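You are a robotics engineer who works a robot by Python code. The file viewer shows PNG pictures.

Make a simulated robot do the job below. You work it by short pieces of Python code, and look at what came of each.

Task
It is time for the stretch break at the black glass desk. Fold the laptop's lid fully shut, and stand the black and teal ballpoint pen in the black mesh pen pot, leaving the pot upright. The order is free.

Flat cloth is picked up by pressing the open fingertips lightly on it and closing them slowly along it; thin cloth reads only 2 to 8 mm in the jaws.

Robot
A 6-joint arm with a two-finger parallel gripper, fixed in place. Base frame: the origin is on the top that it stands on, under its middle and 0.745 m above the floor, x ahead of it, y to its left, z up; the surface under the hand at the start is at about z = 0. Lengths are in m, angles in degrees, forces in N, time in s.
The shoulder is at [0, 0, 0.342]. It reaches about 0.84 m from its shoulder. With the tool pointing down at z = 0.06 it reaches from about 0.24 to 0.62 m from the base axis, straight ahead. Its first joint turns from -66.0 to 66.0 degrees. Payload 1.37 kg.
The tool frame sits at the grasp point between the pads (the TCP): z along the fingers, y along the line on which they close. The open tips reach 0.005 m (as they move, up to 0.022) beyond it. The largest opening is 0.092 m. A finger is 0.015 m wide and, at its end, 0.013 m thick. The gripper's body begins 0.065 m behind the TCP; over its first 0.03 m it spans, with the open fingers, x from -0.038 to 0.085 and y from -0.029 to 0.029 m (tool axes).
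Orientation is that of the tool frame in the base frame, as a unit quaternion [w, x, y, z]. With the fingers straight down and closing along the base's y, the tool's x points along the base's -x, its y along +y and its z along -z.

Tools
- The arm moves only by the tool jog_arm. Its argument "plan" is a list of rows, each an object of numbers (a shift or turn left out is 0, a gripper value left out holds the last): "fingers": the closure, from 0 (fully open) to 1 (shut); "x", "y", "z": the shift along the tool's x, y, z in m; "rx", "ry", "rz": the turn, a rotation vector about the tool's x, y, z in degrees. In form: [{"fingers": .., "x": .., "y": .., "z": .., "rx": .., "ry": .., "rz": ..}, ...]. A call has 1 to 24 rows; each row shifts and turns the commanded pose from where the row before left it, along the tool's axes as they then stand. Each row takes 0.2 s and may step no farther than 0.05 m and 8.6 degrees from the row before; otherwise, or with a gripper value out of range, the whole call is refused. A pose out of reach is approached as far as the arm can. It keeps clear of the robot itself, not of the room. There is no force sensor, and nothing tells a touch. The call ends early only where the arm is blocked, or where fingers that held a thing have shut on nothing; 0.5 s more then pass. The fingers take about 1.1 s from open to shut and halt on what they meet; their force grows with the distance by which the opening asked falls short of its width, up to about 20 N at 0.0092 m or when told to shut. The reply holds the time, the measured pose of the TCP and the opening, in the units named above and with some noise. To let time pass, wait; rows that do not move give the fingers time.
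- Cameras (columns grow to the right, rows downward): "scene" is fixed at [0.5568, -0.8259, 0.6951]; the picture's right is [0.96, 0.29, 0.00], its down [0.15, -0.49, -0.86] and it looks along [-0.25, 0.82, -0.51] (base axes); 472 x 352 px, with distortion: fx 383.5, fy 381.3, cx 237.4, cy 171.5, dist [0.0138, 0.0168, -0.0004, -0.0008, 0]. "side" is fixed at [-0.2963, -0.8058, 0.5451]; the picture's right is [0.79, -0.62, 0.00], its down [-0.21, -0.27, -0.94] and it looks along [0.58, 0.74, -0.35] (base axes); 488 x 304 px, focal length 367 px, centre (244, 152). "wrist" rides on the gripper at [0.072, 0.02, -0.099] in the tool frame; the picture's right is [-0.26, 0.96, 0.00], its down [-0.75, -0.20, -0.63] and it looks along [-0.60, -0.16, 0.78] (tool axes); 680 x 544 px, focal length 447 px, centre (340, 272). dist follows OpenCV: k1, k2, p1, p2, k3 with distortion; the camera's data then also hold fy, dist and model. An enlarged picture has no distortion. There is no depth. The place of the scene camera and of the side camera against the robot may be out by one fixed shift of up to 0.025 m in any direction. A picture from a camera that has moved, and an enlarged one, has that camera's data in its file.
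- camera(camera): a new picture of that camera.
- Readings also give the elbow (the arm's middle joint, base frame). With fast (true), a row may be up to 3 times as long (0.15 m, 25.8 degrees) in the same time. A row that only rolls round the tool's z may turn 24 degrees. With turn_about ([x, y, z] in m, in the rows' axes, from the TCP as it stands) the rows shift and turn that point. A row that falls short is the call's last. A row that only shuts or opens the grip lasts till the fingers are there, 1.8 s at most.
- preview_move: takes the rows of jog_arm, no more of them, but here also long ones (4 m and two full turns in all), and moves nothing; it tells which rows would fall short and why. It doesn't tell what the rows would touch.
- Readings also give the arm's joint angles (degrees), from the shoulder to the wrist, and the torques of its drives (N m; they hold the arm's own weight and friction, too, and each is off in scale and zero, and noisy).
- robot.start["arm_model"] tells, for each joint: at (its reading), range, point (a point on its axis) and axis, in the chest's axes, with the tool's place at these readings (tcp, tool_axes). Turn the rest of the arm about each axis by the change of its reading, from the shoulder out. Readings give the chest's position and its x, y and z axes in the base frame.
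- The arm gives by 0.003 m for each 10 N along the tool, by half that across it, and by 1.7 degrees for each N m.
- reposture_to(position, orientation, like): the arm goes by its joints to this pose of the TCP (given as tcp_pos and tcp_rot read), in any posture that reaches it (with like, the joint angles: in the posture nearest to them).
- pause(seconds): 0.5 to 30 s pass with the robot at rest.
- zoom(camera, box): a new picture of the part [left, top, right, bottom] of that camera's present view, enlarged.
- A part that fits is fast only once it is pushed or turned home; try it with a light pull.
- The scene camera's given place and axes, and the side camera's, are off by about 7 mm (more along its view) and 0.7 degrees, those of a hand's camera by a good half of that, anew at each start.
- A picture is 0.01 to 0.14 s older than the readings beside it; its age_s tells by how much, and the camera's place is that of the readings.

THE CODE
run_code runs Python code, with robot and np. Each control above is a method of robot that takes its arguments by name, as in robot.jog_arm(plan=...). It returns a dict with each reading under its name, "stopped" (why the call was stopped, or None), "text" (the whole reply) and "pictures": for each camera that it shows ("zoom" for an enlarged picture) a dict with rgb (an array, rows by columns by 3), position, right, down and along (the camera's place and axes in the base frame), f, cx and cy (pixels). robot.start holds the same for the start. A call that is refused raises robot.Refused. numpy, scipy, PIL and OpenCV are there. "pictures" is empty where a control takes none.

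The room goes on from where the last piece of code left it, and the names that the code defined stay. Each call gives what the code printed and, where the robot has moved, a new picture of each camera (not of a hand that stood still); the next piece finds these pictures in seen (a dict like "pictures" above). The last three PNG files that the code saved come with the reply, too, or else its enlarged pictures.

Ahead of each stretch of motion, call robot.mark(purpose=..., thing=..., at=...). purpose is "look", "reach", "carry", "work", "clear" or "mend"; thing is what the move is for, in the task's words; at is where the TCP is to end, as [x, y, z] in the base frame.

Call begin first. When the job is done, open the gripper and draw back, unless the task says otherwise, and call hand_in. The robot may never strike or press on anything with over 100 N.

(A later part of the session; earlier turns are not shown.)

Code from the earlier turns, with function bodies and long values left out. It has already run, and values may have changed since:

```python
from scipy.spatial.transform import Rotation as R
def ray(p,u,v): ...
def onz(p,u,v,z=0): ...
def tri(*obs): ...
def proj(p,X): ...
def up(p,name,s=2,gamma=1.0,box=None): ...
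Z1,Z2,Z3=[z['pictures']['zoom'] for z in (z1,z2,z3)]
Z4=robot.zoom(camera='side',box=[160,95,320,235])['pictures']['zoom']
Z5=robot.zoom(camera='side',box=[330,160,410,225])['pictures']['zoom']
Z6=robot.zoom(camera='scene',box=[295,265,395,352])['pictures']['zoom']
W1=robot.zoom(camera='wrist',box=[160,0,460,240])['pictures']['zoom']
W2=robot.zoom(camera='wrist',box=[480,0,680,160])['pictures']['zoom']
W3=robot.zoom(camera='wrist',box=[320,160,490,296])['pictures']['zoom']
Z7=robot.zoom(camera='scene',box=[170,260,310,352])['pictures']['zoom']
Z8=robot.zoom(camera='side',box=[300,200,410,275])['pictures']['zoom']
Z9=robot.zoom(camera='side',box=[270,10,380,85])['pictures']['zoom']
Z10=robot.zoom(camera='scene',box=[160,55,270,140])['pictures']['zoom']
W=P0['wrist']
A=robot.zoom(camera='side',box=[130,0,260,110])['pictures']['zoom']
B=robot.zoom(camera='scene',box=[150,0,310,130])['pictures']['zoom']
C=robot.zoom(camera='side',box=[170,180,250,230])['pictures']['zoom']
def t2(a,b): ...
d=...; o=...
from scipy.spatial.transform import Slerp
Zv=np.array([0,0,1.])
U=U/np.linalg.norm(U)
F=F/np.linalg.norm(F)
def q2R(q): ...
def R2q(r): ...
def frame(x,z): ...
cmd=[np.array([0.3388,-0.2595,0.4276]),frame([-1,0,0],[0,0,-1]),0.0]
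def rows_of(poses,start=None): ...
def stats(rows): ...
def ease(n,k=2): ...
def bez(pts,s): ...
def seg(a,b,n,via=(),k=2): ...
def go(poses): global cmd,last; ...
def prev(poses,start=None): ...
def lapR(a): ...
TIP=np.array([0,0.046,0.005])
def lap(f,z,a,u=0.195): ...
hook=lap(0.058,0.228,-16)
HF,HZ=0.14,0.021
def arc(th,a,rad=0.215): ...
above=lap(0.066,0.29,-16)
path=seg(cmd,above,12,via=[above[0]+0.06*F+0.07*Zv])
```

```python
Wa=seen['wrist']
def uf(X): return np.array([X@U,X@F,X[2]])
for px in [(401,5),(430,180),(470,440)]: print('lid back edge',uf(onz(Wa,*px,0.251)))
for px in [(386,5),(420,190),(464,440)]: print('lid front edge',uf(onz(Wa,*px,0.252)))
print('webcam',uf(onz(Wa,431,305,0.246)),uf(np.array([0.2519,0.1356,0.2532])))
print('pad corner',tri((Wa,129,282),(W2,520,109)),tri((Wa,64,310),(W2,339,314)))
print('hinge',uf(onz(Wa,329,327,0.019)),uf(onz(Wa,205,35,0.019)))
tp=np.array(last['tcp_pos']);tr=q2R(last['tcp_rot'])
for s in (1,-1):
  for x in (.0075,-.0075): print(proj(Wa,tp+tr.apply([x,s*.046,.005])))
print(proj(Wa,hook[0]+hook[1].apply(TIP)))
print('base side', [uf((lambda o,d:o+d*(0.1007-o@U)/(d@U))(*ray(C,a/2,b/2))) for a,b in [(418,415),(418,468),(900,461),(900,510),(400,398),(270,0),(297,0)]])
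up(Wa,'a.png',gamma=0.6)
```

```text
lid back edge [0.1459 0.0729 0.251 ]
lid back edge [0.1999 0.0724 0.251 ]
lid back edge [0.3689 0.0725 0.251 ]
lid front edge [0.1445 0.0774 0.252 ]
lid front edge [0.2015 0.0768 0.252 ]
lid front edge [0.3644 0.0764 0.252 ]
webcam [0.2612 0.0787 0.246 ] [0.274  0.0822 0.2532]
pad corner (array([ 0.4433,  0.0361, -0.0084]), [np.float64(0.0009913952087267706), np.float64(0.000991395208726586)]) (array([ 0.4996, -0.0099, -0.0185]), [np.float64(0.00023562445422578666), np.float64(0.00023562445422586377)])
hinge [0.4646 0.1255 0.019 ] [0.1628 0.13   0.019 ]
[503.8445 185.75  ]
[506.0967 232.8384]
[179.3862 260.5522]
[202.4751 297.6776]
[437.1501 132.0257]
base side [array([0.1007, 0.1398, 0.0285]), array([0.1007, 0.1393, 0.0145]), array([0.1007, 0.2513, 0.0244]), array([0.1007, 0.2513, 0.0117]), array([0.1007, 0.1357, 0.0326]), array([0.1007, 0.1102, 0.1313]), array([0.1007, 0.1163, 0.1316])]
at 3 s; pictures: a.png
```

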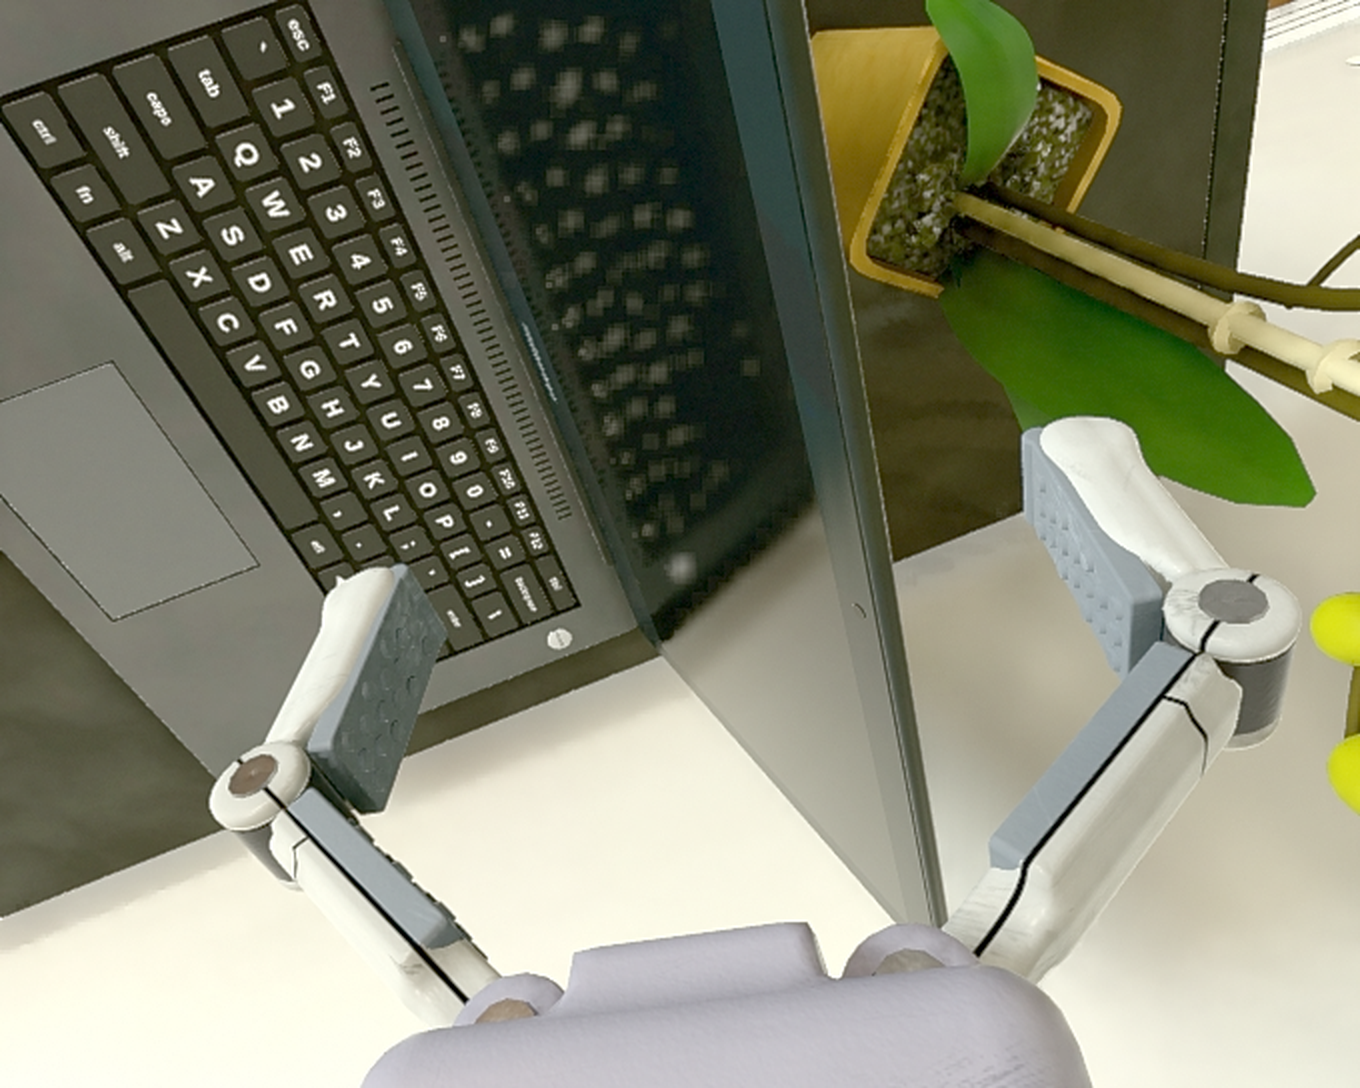

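```python
RAD=0.218
def tilt(th): return float(np.interp(th,[0,112],[15,-16]))
hook=arc(111.5,tilt(111.5),RAD)
robot.mark(purpose='reach',thing="laptop's lid",at=hook[0].tolist())
go(seg(cmd,hook,4,k=1))
if last['stopped'] is None:
    ths=111.5+(62-111.5)*ease(11)
    path=[arc(t,tilt(t),RAD) for t in ths]
    robot.mark(purpose='work',thing="laptop's lid",at=path[-1][0].tolist())
    go(path)
Q=robot.zoom(camera='side',box=[160,95,320,235])['pictures']['zoom'];up(Q,'a.png')
```

```text
time: 4.0
tcp_pos: [0.212, 0.0623, 0.2163]
tcp_rot: [-0.052, -0.381, 0.914, 0.129]
width: 0.092
joint angles: [-5.7, 20.1, 0.0, 145.6, 27.7, 27.4, -65.5]
joint torques: [-0.26, -6.49, -0.2, -0.81, 0.16, 0.14, -0.02]
elbow: [0.1515, 0.0174, 0.6685]
joints allow a turn about the tool's z of: [230.0, -100.0]
chest position: [-0.0001, 0.0002, 0.3426]
chest axes: [[1.0, 0.0, 0.0], [0.0, 1.0, 0.0], [0.0, 0.0, 1.0]]
stopped None err [-0.0006 -0.0008  0.0002] [-0.1285 -0.1151 -0.2735]
time: 6.5
tcp_pos: [0.3411, -0.0684, 0.2172]
tcp_rot: [-0.006, -0.383, 0.924, 0.017]
width: 0.092
joint angles: [11.8, 27.9, 0.0, 124.0, 2.6, 29.8, -59.1]
joint torques: [0.04, -9.01, -0.15, -2.18, -0.19, -0.25, 0.02]
elbow: [0.1922, -0.0406, 0.6432]
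joints allow a turn about the tool's z of: [230.0, -110.0]
chest position: [-0.0001, 0.0002, 0.3426]
chest axes: [[1.0, 0.0, 0.0], [0.0, 1.0, 0.0], [0.0, 0.0, 1.0]]
stopped None err [-0.0008 -0.0023  0.0005] [ 0.0985 -0.1097 -0.0303]
at 6 s; pictures: scene, wrist, side, a.png
```

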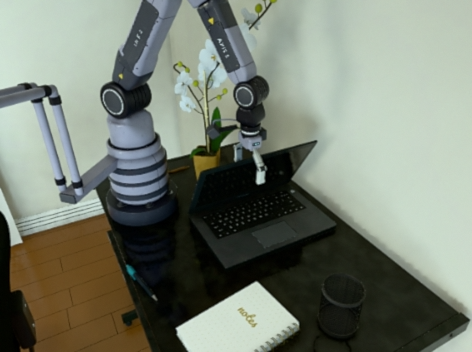

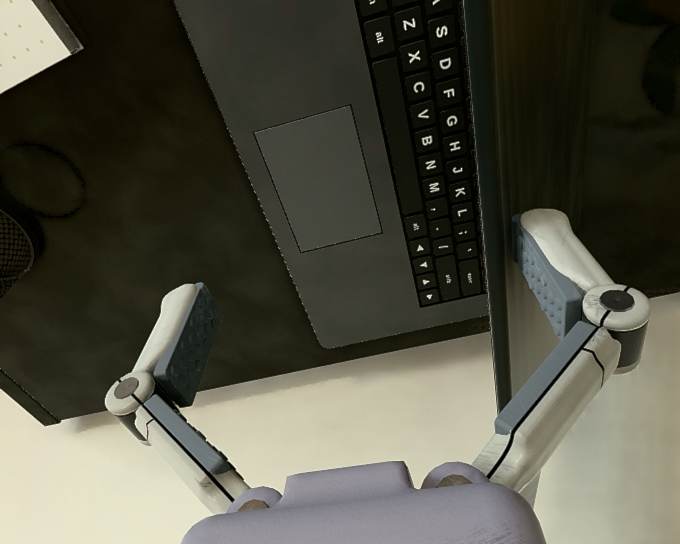

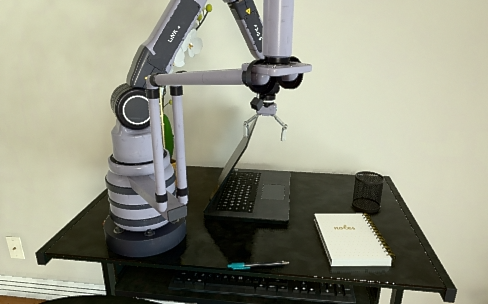

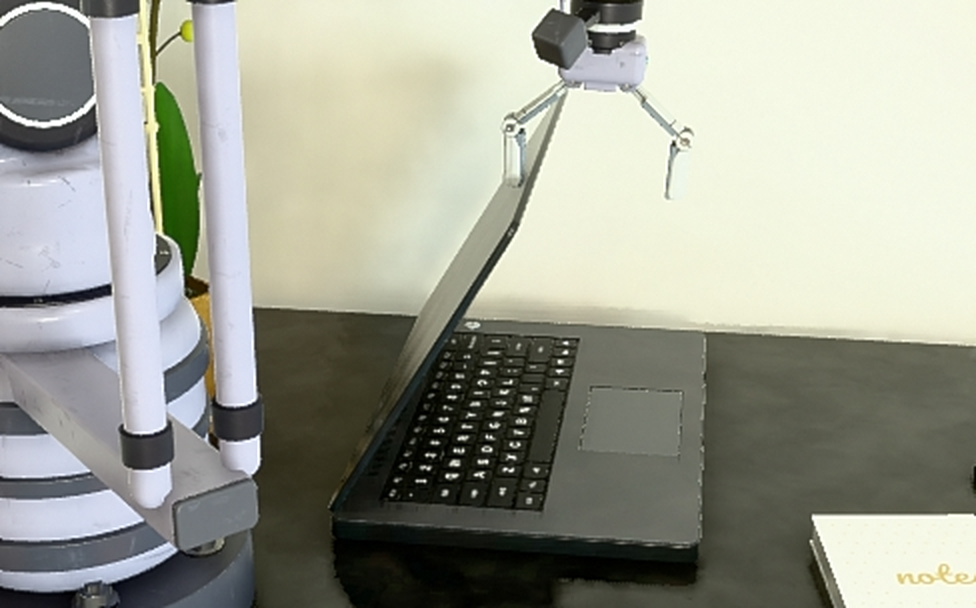

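```python
s=ease(12);ths=62+(2.3-62)*s
path=[arc(t,tilt(t)-3*k,RAD-0.003*k) for t,k in zip(ths,s)]
robot.mark(purpose='work',thing="laptop's lid",at=path[-1][0].tolist())
go(path)
print('tip',uf(np.array(last['tcp_pos'])+q2R(last['tcp_rot']).apply(TIP)))
Q=robot.zoom(camera='side',box=[240,180,322,231])['pictures']['zoom'];up(Q,'a.png')
Q2=robot.zoom(camera='scene',box=[205,215,295,282])['pictures']['zoom'];up(Q2,'b.png')
```

```text
time: 9.4
tcp_pos: [0.4178, -0.1442, 0.0432]
tcp_rot: [0.038, -0.382, 0.919, -0.089]
width: 0.092
joint angles: [16.8, 58.5, 0.0, 109.7, -69.7, 5.5, 7.2]
joint torques: [0.19, -12.11, -0.14, -0.96, 0.01, -0.06, -0.03]
elbow: [0.3088, -0.0945, 0.5009]
joints allow a turn about the tool's z of: [170.0, -190.0]
chest position: [-0.0001, 0.0002, 0.3426]
chest axes: [[1.0, 0.0, 0.0], [0.0, 1.0, 0.0], [0.0, 0.0, 1.0]]
stopped None err [-0.0022  0.     -0.0004] [-0.2565 -0.1336 -0.129 ]
tip [0.1934 0.3532 0.0294]
at 9 s; pictures: scene, wrist, side, a.png, b.png
```

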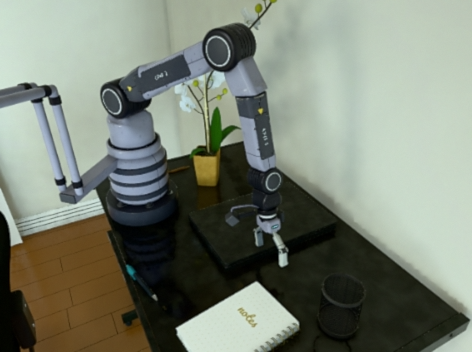

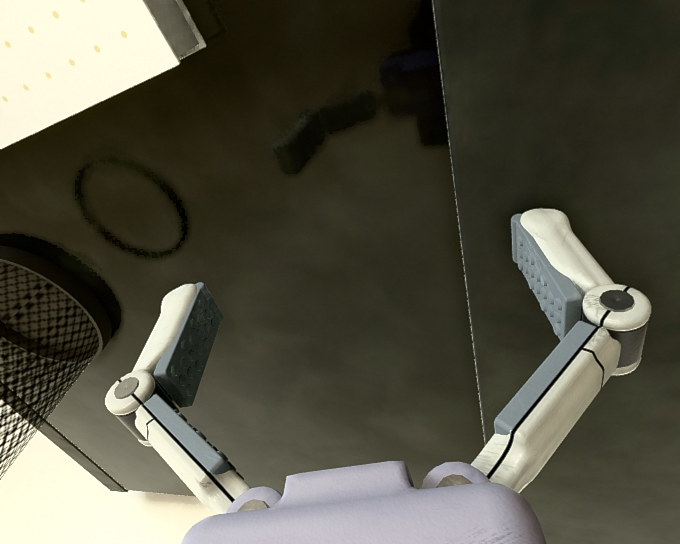

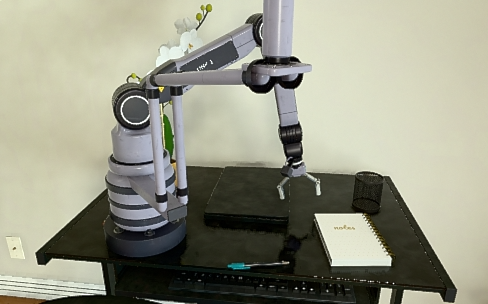

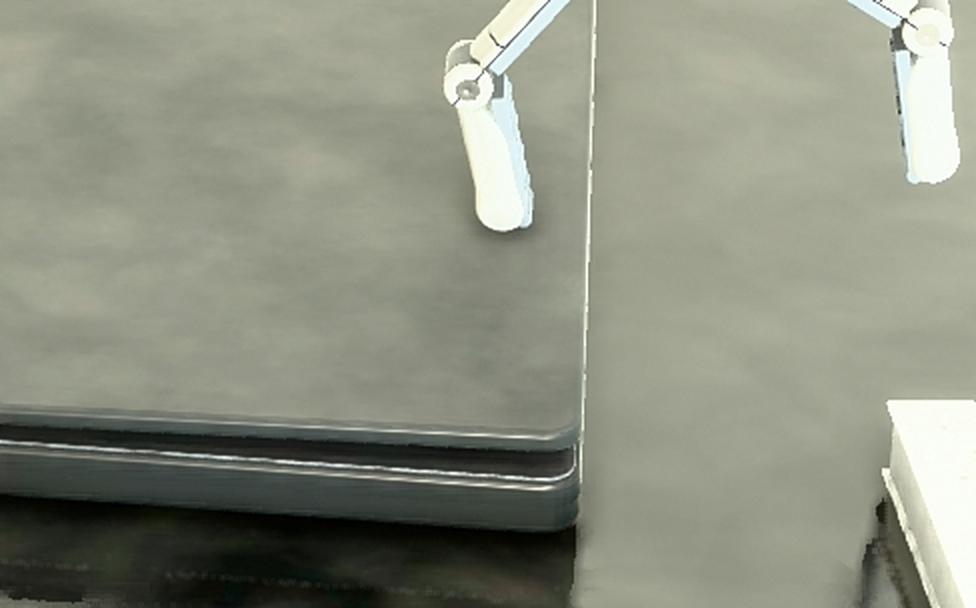

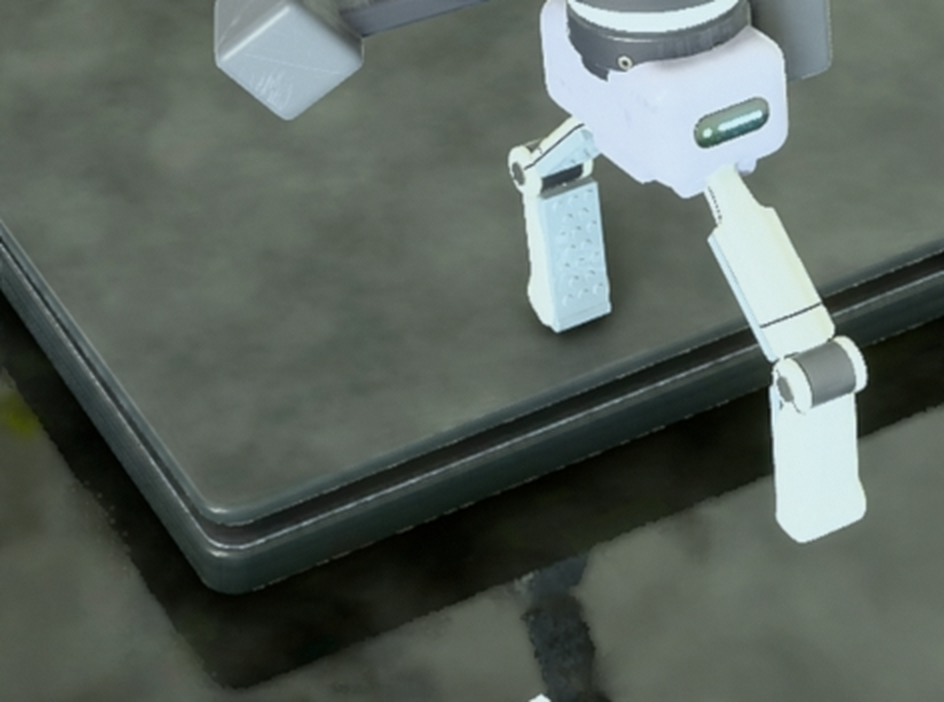

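```python
tgt=[cmd[0]-0.0078*Zv,cmd[1],0.0]
robot.mark(purpose='work',thing="laptop's lid",at=tgt[0].tolist())
go(seg(cmd,tgt,2))
print('tip',uf(np.array(last['tcp_pos'])+q2R(last['tcp_rot']).apply(TIP)))
Q=robot.zoom(camera='side',box=[195,180,300,240])['pictures']['zoom'];up(Q,'a.png')
Q2=robot.zoom(camera='scene',box=[205,215,295,282])['pictures']['zoom'];up(Q2,'b.png')
Q3=robot.zoom(camera='side',box=[250,175,332,226])['pictures']['zoom'];up(Q3,'c.png')
pressed=last
```

```text
time: 10.1
tcp_pos: [0.4173, -0.1435, 0.0371]
tcp_rot: [0.038, -0.382, 0.919, -0.086]
width: 0.0922
joint angles: [16.8, 59.5, 0.0, 109.4, -73.6, 5.1, 11.2]
joint torques: [1.21, -9.57, -0.35, -1.07, 0.0, 0.42, -0.09]
elbow: [0.3102, -0.0959, 0.4973]
joints allow a turn about the tool's z of: [160.0, -190.0]
chest position: [-0.0001, 0.0002, 0.3426]
chest axes: [[1.0, 0.0, 0.0001], [0.0, 1.0, 0.0], [-0.0001, 0.0, 1.0]]
stopped None err [-0.0027  0.0007  0.0013] [-0.5727 -0.2646 -0.116 ]
tip [0.1935 0.3523 0.0236]
at 10 s; pictures: scene, wrist, side, a.png, b.png, c.png
```

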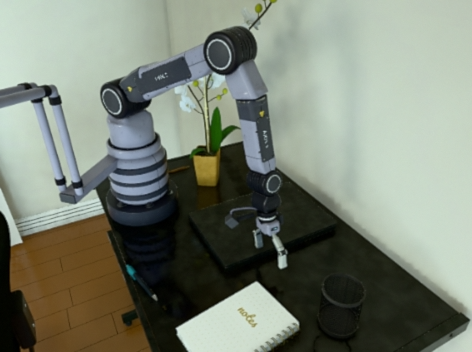

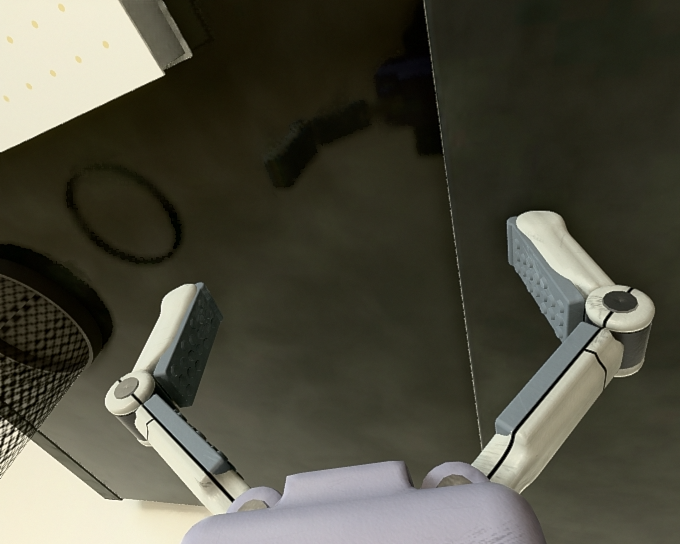

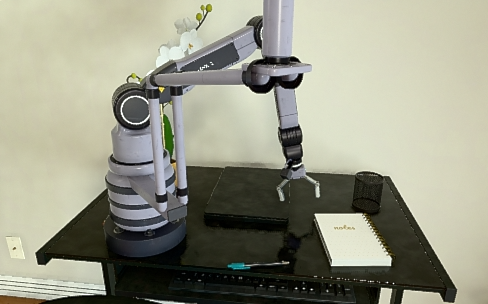

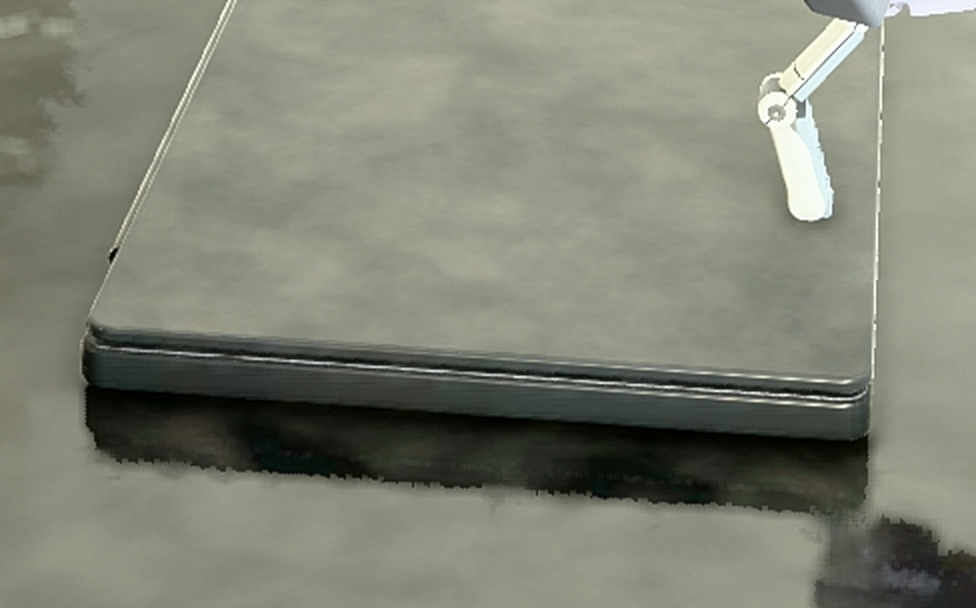

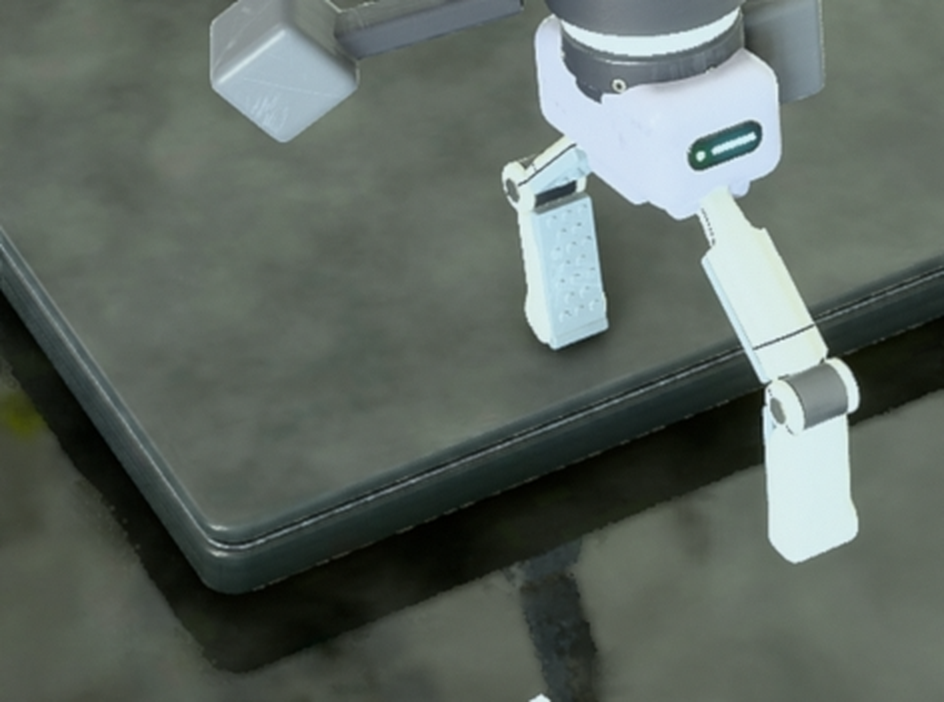

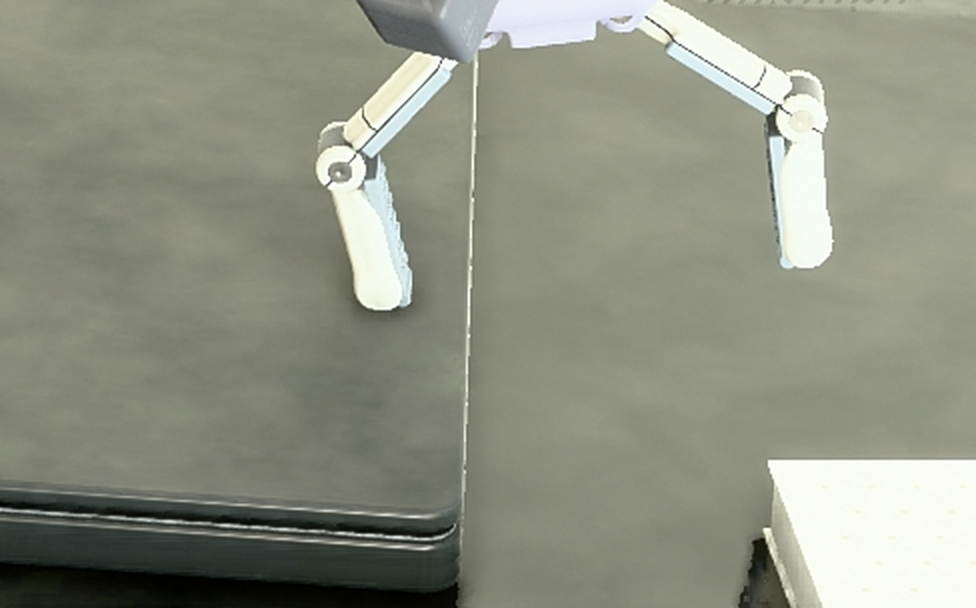

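```python
E1=robot.zoom(camera='side',box=[215,240,297,291])['pictures']['zoom'];up(E1,'a.png')
E2=robot.zoom(camera='scene',box=[85,215,175,282])['pictures']['zoom'];up(E2,'b.png')
E3=robot.zoom(camera='side',box=[390,253,472,304])['pictures']['zoom'];up(E3,'c.png')
```

```text
at 10 s; pictures: a.png, b.png, c.png
```

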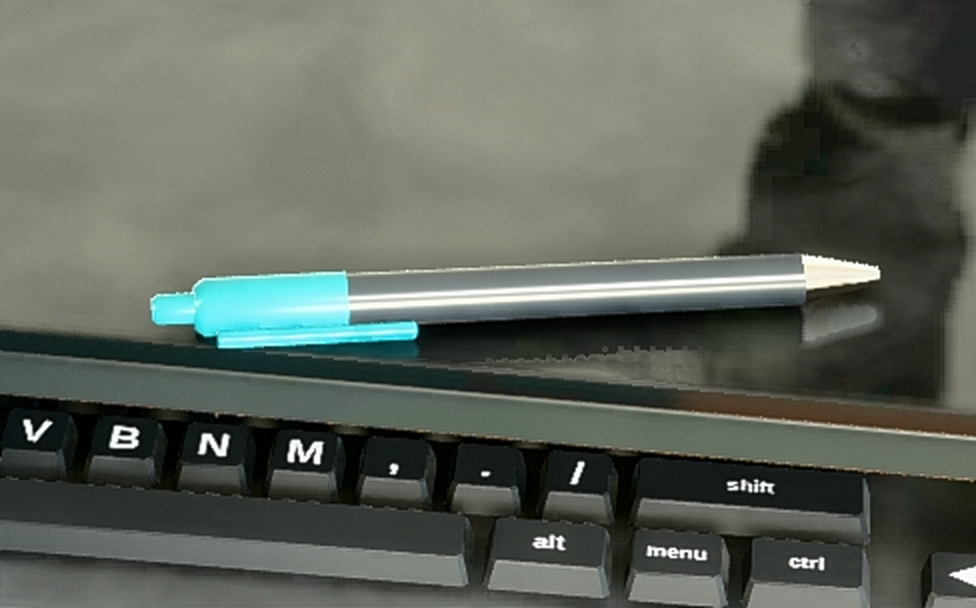

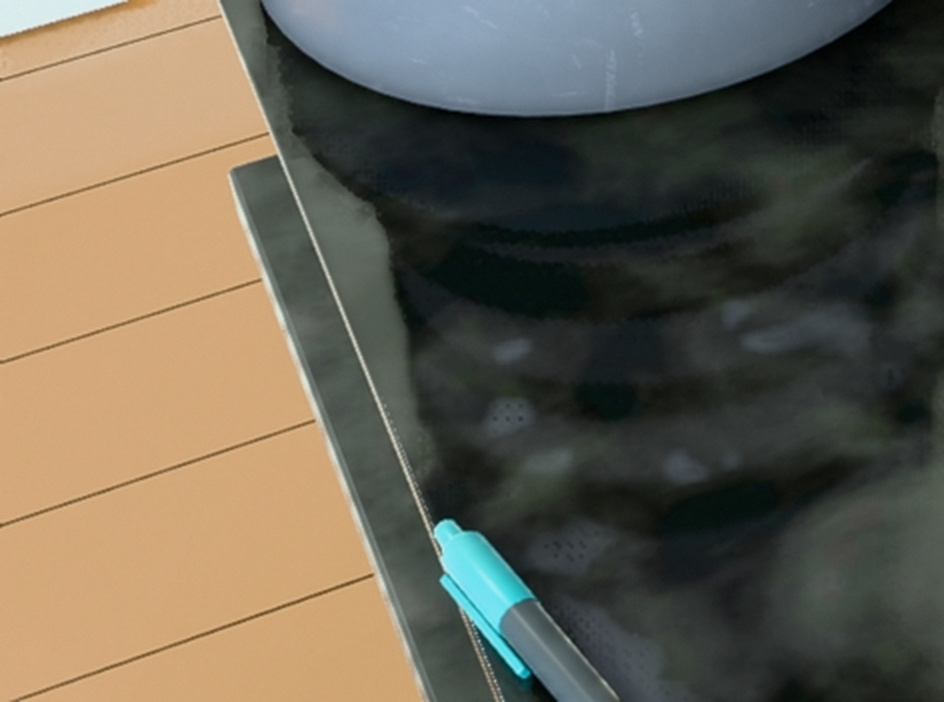

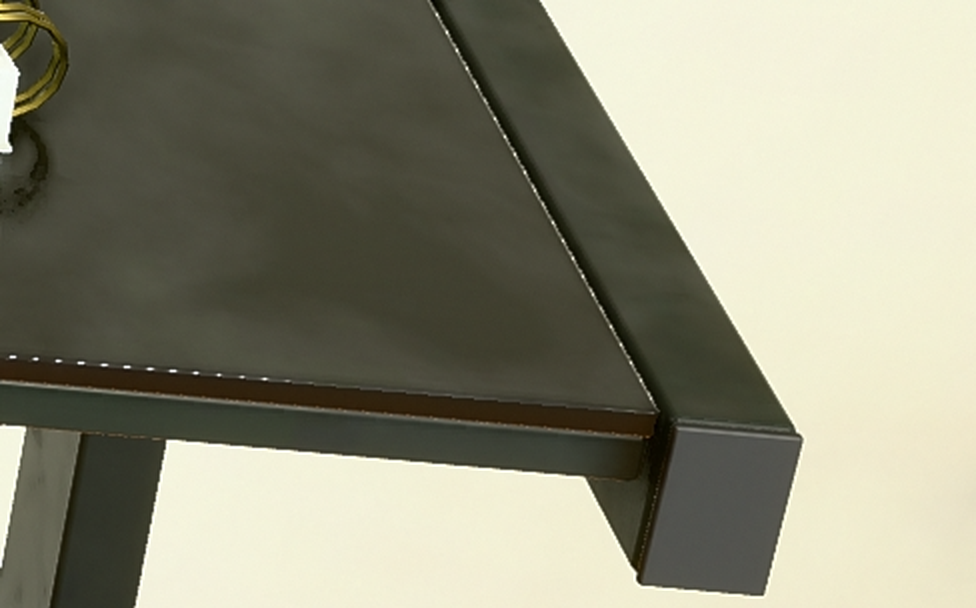

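```python
from scipy.optimize import least_squares
AM=robot.start['arm_model']
def fk(q):
    p=np.array(AM['tcp']);r=R.from_matrix(np.array(AM['tool_axes']).T)
    for i in range(6,-1,-1):
        ax=np.array(AM['axis'][i])
        if np.linalg.norm(ax)<.5: continue
        rr=R.from_rotvec(ax/np.linalg.norm(ax)*np.radians(q[i]-AM['at'][i]));c=np.array(AM['point'][i])
        p=c+rr.apply(p-c);r=rr*r
    return p+[0,0,.342],r
def ik(P,Rr,q0):
    q0=np.array(q0,float)
    def f(q):
        p,r=fk(q);return np.r_[(p-P)*1000,(Rr.inv()*r).as_rotvec(degrees=True)*3,(q-q0)*0.01]
    return least_squares(f,q0).x
def joints(path,q):
    for P,Rr,_ in path:
        q=ik(P,Rr,q);print(np.round(P,3),np.round(q,0))
    return q
print(fk(last['joint angles'])[0],last['tcp_pos'])
# offset of the fixed cameras from the front fingertip
X,e=tri((Q3,808/2,264/2),(Q2,815/2,552/2));print('front tip',X,e,np.array(last['tcp_pos'])+q2R(last['tcp_rot']).apply([0,-.0545,.005]))
OFF=np.array([0.002,0.002,0.008])
ptip=tri((E1,880/2,272/2),(Z2,270,283))[0]-OFF;pcap=tri((E1,152/2,310/2),(Z2,130,117))[0]-OFF
pclip=tri((E1,417/2,330/2),(E2,526/2,675/2))[0]-OFF
ax=(pcap-ptip)*[1,1,0];L=np.linalg.norm(ax);ax/=L
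print(ptip,pcap,L,ax,'clip end from tip',(pclip-ptip)@ax)
g=ptip+ax*0.080;g[2]=0.0235
Rg=frame(ax,-Zv)
lift=[cmd[0]+0.045*Zv,lapR(6),0.0]
hover=[g+0.05*Zv,Rg,0.55]
p1=seg(cmd,lift,3,k=1);p2=seg(lift,hover,13,via=[lift[0]+[-0.05,-0.03,0.06],hover[0]+[0.02,0,0.09]])
print(stats(rows_of(p1+p2)))
q=joints(p1+p2+[[g,Rg,.55]],last['joint angles'])
prev(p1+p2+[[g,Rg,.55]])
POT=np.array([0.602,-0.255,0])
def potR(psi,pit):
    h=np.array([np.cos(np.radians(psi)),np.sin(np.radians(psi)),0]);return frame(Zv,h*np.cos(np.radians(pit))-Zv*np.sin(np.radians(pit))),h
for psi in (-60,):
    Rp,h=potR(psi,25)
    up1=[g+0.09*Zv+[0.02,0.005,0],Rg,1];ov=[POT+0.2*Zv,Rp,1]
    pp=[up1]+seg(up1,ov,23,via=[up1[0]+[0.15,0.03,0.15]])+[[POT+0.09*Zv,Rp,1]]
    print(psi,stats(rows_of(pp[1:-1],up1)));joints(pp,q)
```

```text
[ 0.4173 -0.1433  0.0367] [0.4173, -0.1435, 0.0371]
front tip [ 0.4711 -0.1753  0.0473] [np.float64(0.0013387990470568733), np.float64(0.0013387990470568572)] [ 0.4559 -0.1819  0.0424]
[ 0.2164 -0.3176  0.0048] [ 0.0969 -0.2423  0.0073] 0.14121663433166398 [-0.8462  0.5329  0.    ] clip end from tip 0.09073268339700019
(16, np.float64(0.030658729818781927), np.float64(7.036365364843134))
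[ 0.42  -0.144  0.047] [ 17.  58.   0. 109. -48.   6. -14.]
[ 0.42  -0.144  0.07 ] [ 17.  55.   0. 108. -18.  11. -45.]
[ 0.42  -0.144  0.081] [ 18.  54.   0. 108. -12.  14. -52.]
[ 0.413 -0.148  0.088] [ 19.  52.   0. 109. -11.  14. -50.]
[ 0.399 -0.156  0.099] [ 20.  50.   0. 112. -11.  14. -48.]
[ 0.374 -0.17   0.112] [ 23.  47.   0. 116. -11.  13. -44.]
[ 0.348 -0.183  0.121] [ 27.  44.   0. 119. -10.  12. -41.]
[ 0.322 -0.197  0.128] [ 30.  42.   0. 123. -10.  11. -38.]
[ 0.294 -0.21   0.132] [ 35.  41.   0. 126.  -9.  10. -36.]
[ 0.267 -0.224  0.134] [ 39.  40.   0. 129.  -8.   9. -34.]
[ 0.239 -0.237  0.132] [ 44.  40.   0. 131.  -7.   8. -33.]
[ 0.212 -0.25   0.128] [ 49.  40.   0. 132.  -7.   6. -32.]
[ 0.186 -0.262  0.118] [ 54.  42.   0. 133.  -6.   4. -30.]
[ 0.162 -0.271  0.1  ] [ 59.  45.   0. 133.  -9.   1. -25.]
[ 0.152 -0.275  0.083] [ 61.  48.   0. 133.   3.  -1. -34.]
[ 0.149 -0.275  0.074] [ 62.  50.   0. 132.   0.  -2. -29.]
[ 0.149 -0.275  0.024] [ 62.  59.   0. 129.  -0.  -8. -29.]
every row is in reach
-60 (23, np.float64(0.02206330954395897), np.float64(7.458291588939547))
[ 0.169 -0.27   0.113] [ 58.  43.   0. 133.   0.   5. -26.]
[ 0.174 -0.269  0.119] [ 56.  42.   0. 133. -14.   6. -13.]
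[ 0.185 -0.267  0.128] [ 53.  40.   0. 132. -30.   8.   3.]
[ 0.201 -0.264  0.142] [ 48.  38.   0. 131. -41.  13.  12.]
[ 0.219 -0.262  0.155] [ 43.  37.   0. 130. -45.  17.  14.]
[ 0.238 -0.259  0.167] [ 39.  36.   0. 128. -48.  22.  15.]
[ 0.257 -0.257  0.178] [ 34.  35.   0. 126. -51.  26.  14.]
[ 0.277 -0.255  0.187] [ 31.  36.   0. 123. -53.  31.  12.]
[ 0.297 -0.254  0.195] [ 27.  36.   0. 121. -55.  35.  10.]
[ 0.318 -0.253  0.202] [ 24.  37.   0. 118. -58.  38.   8.]
[ 0.34  -0.252  0.207] [ 21.  38.   0. 115. -60.  42.   5.]
[ 0.361 -0.251  0.212] [ 19.  40.   0. 112. -63.  44.   2.]
[ 0.383 -0.25   0.215] [ 17.  42.   0. 109. -66.  47.  -1.]
[ 0.405 -0.25   0.217] [ 15.  43.   0. 107. -70.  49.  -5.]
[ 0.427 -0.25   0.219] [ 14.  45.   0. 104. -73.  50.  -8.]
[ 0.449 -0.25   0.219] [ 12.  47.   0. 101. -77.  51. -12.]
[ 0.471 -0.25   0.218] [ 12.  49.   0.  99. -81.  52. -16.]
[ 0.493 -0.251  0.217] [ 11.  51.   0.  96. -85.  52. -19.]
[ 0.515 -0.251  0.215] [ 11.  53.   0.  93. -90.  52. -23.]
[ 0.537 -0.252  0.212] [ 11.  55.   0.  91. -94.  51. -27.]
[ 0.559 -0.253  0.209] [ 11.  57.   0.  88. -99.  50. -31.]
[ 0.58  -0.254  0.205] [  11.   59.    0.   85. -103.   48.  -35.]
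[ 0.595 -0.255  0.202] [  11.   61.    0.   82. -106.   46.  -38.]
[ 0.602 -0.255  0.2  ] [  11.   61.    0.   81. -108.   46.  -40.]
[ 0.602 -0.255  0.09 ] [  11.   76.    0.   74. -114.   48.  -31.]
at 10 s; pictures: scene, wrist, side
```

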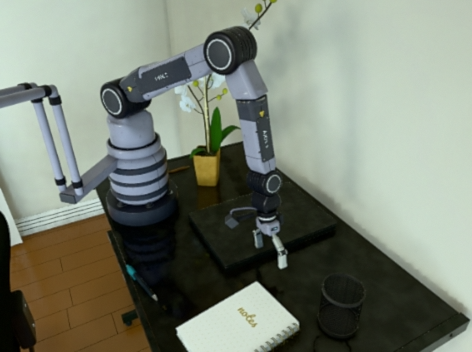

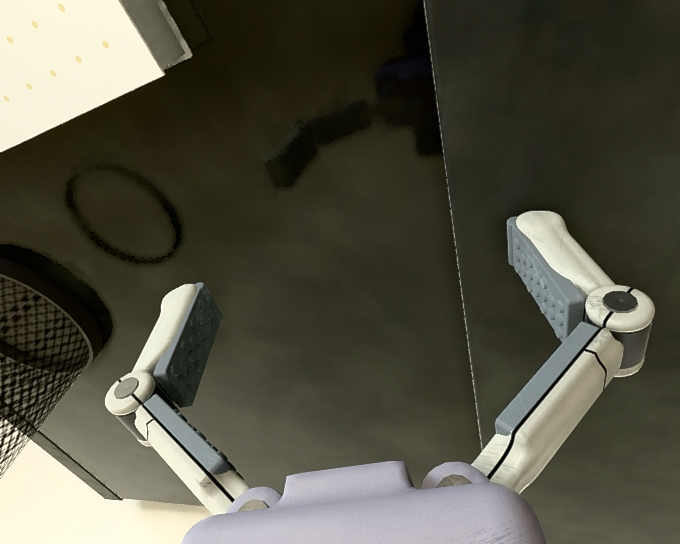

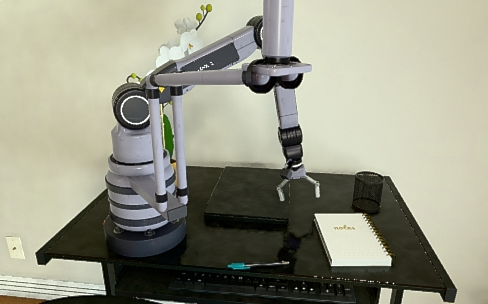

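```python
T0=(np.array([0.3392,-0.2591,0.4271]),q2R([-0.001,0,1,0.001]))
T1=(np.array([0.2175,0.0574,0.2817]),q2R([-0.052,-0.381,0.914,0.129]))
T2=(np.array([0.3411,-0.0684,0.2172]),q2R([-0.006,-0.383,0.924,0.017]))
T3=(np.array([0.4178,-0.1442,0.0432]),q2R([0.038,-0.382,0.919,-0.089]))
T4=(np.array(pressed['tcp_pos']),q2R(pressed['tcp_rot']))
def wrist_at(T):
    r=T[1]*T0[1].inv();return dict(position=T[0]+r.apply(W['position']-T0[0]),right=r.apply(W['right']),down=r.apply(W['down']),along=r.apply(W['along']),f=W['f'],cx=W['cx'],cy=W['cy'])
Wb,Wc,Wd=wrist_at(T2),wrist_at(T3),wrist_at(T4)
# obs: (cam, pic, toolpose for wrist, point, u, v, sigma_px)
O=[]
def ob(cam,p,pt,u,v,T=None,s=1.0): O.append((cam,{k:p[k] for k in p if k!='rgb'},T,pt,u,v,s))
ob('scene',Z7,'A',292,105.5);ob('side',Z8,'A',80,55.5);ob('wrist',W1,'A',545,179,T0,2);ob('wrist',Wb,'A',73,53,T2,2);ob('wrist',Wc,'A',180,63,T3,2);ob('wrist',Wd,'A',164,75,T4,2)
ob('scene',Z7,'B',434,244);ob('side',Z8,'B',275.5,55);ob('wrist',W1,'B',436,416,T0,2)
ob('scene',Z7,'C',20.5,264.5);ob('side',Z8,'C',150.5,240)
ob('scene',Z3,'p1',254,283);ob('side',Z4,'p1',340.5,228);ob('wrist',W2,'p1',97,136,T0,3);ob('wrist',Wb,'p1',254,132,T2,1.5)
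ob('scene',Z3,'p2',317,258);ob('side',Z4,'p2',341.5,195.5);ob('wrist',W2,'p2',339,314,T0,3);ob('wrist',Wb,'p2',301,252,T2,1.5);ob('wrist',Wa,'p2',58,310,T1,1.5)
ob('side',Z4,'p3',295.5,193);ob('wrist',W2,'p3',520,109,T0,3);ob('wrist',Wb,'p3',382,233,T2,1.5);ob('wrist',Wa,'p3',129.5,283,T1,1.5)
ob('side',Z4,'p4',290,225.5);ob('wrist',Wb,'p4',351,105,T2,1.5);ob('wrist',Wa,'p4',55.5,180.5,T1,1.5)
ob('side',Z5,'pot',243,78.5,s=2);ob('scene',Z6,'pot',232,96,s=2);ob('wrist',W3,'pot',321,397,T0,4)
ob('scene',B,'web',241.5,334);ob('wrist',Wa,'web',429.5,305.5,T1,2)
ob('side',E1,'tip',440,136);ob('scene',Z2,'tip',270,283,s=2);ob('side',E1,'cap',76,155);ob('scene',Z2,'cap',131,119,s=2)
ob('wrist',W,('pin',1,1),616,299,T0,2);ob('wrist',W,('pin',1,-1),127,387,T0,2)
ob('wrist',W,('pad',1,1),511,217,T0,4);ob('wrist',W,('pad',-1,1),512,258,T0,4);ob('wrist',W,('pad',1,-1),203,283,T0,4);ob('wrist',W,('pad',-1,-1),223,317,T0,4)
ob('side',Z9,('pin',1,1),153,164.5,T0);ob('side',Z9,('pin',1,-1),311,179,T0)
ob('side',Z4,('pin',1,1),255.5,63,T2);ob('side',Z4,('pin',1,-1),342.5,70.5,T2);ob('side',Q3,('pin',1,-1),401,60.5,T4)
ob('scene',Z10,('pin',-1,-1),211,229.5,T0,2);ob('scene',Z10,('pad',1,1),264.5,225.5,T0,2);ob('scene',Z10,('pad',-1,1),298,228,T0,2)
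ob('scene',Q2,('pad',1,1),279,165.5,T3,2);ob('scene',Q2,('pad',-1,1),305,156,T3,2);ob('scene',Q2,('pin',1,1),259.5,85.5,T3,1.5);ob('scene',Q2,('pin',1,-1),392,195,T3,1.5)
def fix(cam,p,x,T=None):
    i={'scene':0,'side':6,'wrist':12}[cam];t=x[i:i+3];w=x[i+3:i+6]
    if cam=='wrist': t=T[1].apply(t);w=T[1].apply(w)
    else: t=t+x[18:21]
    M=R.from_rotvec(w).as_matrix();q=dict(p);q['position']=p['position']+t
    for k in ('right','down','along'): q[k]=M@p[k]
    return q
def BA():
    names=sorted({o[3] for o in O if isinstance(o[3],str)})
    x0=np.r_[np.zeros(21),0.009,0.055,-0.035,0.005,np.concatenate([tri(*[(o[1],o[4],o[5]) for o in O if o[3]==n])[0] for n in names])]
    def res(x):
        r=[]
        for cam,p,T,pt,u,v,s in O:
            if isinstance(pt,str): j=25+3*names.index(pt);X=x[j:j+3]
            elif pt[0]=='pin': X=T[0]+T[1].apply([pt[1]*x[21],pt[2]*x[22],x[23]])
            else: X=T[0]+T[1].apply([pt[1]*.007,pt[2]*.046,x[24]])
            r+=list((proj(fix(cam,p,x,T),X)-[u,v])/s)
        sg=np.r_[[.005]*3,[.009]*3,[.005]*3,[.009]*3,[.003]*3,[.005]*3,[.013]*3]
        return np.r_[r,x[:21]/sg,(x[24]-.005)/.002]
    sol=least_squares(res,x0,loss='soft_l1',x_scale=0.001);x=sol.x
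    print('scene',x[:3]+x[18:21],np.degrees(x[3:6]),'\nside',x[6:9]+x[18:21],np.degrees(x[9:12]),'\nwrist',x[12:15],np.degrees(x[15:18]),'\nfinger',x[21:25])
    r=res(x)[:2*len(O)].reshape(-1,2);print('rms',np.sqrt((r**2).mean()),[(o[0],o[3],np.round(e,1)) for o,e in zip(O,r) if abs(e).max()>2])
    PT={n:x[25+3*i:28+3*i] for i,n in enumerate(names)};print(PT);return x,PT
XC,PT=BA()
```

```text
scene [-0.0113  0.0081 -0.0192] [-0.2705  0.4303  0.1038] 
side [-0.0112 -0.0044 -0.0158] [-0.0782 -0.3446  0.2743] 
wrist [ 0.0075 -0.0001 -0.0022] [0.335  0.7391 0.0987] 
finger [ 0.0081  0.0558 -0.0329  0.0055]
rms 0.7304128899366209 [('wrist', 'A', array([2.2, 0.6])), ('wrist', 'p2', array([-4. ,  0.2])), ('wrist', 'p3', array([2.3, 0.1])), ('wrist', 'p4', array([2.1, 0.6]))]
{'A': array([ 0.4035, -0.2171,  0.0163]), 'B': array([ 0.5118, -0.2986,  0.0164]), 'C': array([ 0.2801, -0.3812,  0.0156]), 'cap': array([ 0.0874, -0.2438,  0.0027]), 'p1': array([ 0.3962, -0.1032,  0.0145]), 'p2': array([ 0.4706, -0.028 ,  0.0141]), 'p3': array([0.4234, 0.0225, 0.0116]), 'p4': array([ 0.3486, -0.052 ,  0.0108]), 'pot': array([ 0.5871, -0.2586,  0.094 ]), 'tip': array([ 0.2059, -0.3191,  0.0024]), 'web': array([0.2394, 0.129 , 0.2374])}
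at 10 s; pictures: none, as the robot has not moved
```

```python
ptip,pcap=PT['tip'],PT['cap']
ax=(pcap-ptip)*[1,1,0];L=np.linalg.norm(ax);ax/=L
g=ptip+ax*0.079;g[2]=0.0235
Rg=frame(ax,-Zv)
lift=[cmd[0]+0.045*Zv+[-0.005,0,0],lapR(7),0.0]
hover=[g+0.042*Zv,Rg,0.6]
p1=seg(cmd,lift,3,k=1);p2=seg(lift,hover,13,via=[lift[0]+[-0.06,-0.03,0.04],hover[0]+[0.02,0,0.08]])
print(stats(rows_of(p1+p2)))
t=robot.preview_move(plan=rows_of(p1+p2+[[g,Rg,.6]]))['text'];print(t)
if 'every row is in reach' in t:
    robot.mark(purpose='clear',thing="laptop's lid",at=lift[0].tolist());go(p1)
    if last['stopped'] is None:
        robot.mark(purpose='reach',thing='black and teal ballpoint pen',at=g.tolist());go(p2)
    H1=robot.zoom(camera='side',box=[200,210,320,285])['pictures']['zoom'];up(H1,'a.png')
    H2=robot.zoom(camera='scene',box=[85,225,195,307])['pictures']['zoom'];up(H2,'b.png')
    Q=robot.zoom(camera='side',box=[195,180,300,240])['pictures']['zoom'];up(Q,'c.png')
```

```text
(16, np.float64(0.030156663554053484), np.float64(7.063297936857303))
every row is in reach
time: 11.2
tcp_pos: [0.4139, -0.1443, 0.0823]
tcp_rot: [0.025, -0.381, 0.922, -0.058]
width: 0.0921
joint angles: [17.8, 52.9, 0.0, 109.8, -16.7, 11.2, -46.5]
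joint torques: [-0.19, -12.01, 0.01, -1.31, -0.08, -0.05, 0.05]
elbow: [0.2897, -0.0936, 0.5326]
joints allow a turn about the tool's z of: [220.0, -120.0]
chest position: [-0.0001, 0.0002, 0.3426]
chest axes: [[1.0, 0.0, 0.0], [0.0, 1.0, 0.0], [0.0, 0.0, 1.0]]
stopped None err [-0.0011 -0.0001  0.0015] [ 0.2443 -0.0973  0.102 ]
time: 13.8
tcp_pos: [0.1654, -0.2665, 0.0962]
tcp_rot: [0.005, 0.193, 0.981, -0.006]
width: 0.0421
joint angles: [58.2, 45.4, 0.0, 133.7, -15.2, 0.1, -20.8]
joint torques: [-0.45, -10.44, -0.26, -0.72, 0.02, 0.06, 0.03]
elbow: [0.1433, -0.2344, 0.5703]
out of reach, approached as far as the arm can: row 11 (row 11: the arm can't take that pose from this posture; short by 0.014 m and 3.0 degrees)
joints allow a turn about the tool's z of: [360.0, -300.0]
chest position: [-0.0001, 0.0002, 0.3426]
chest axes: [[1.0, 0.0, 0.0], [0.0, 1.0, 0.0], [0.0, 0.0, 1.0]]
stopped None err [0.0262 0.0102 0.0307] [  0.5009  -0.7433 -10.1696]
at 14 s; pictures: scene, wrist, side, a.png, b.png, c.png
```

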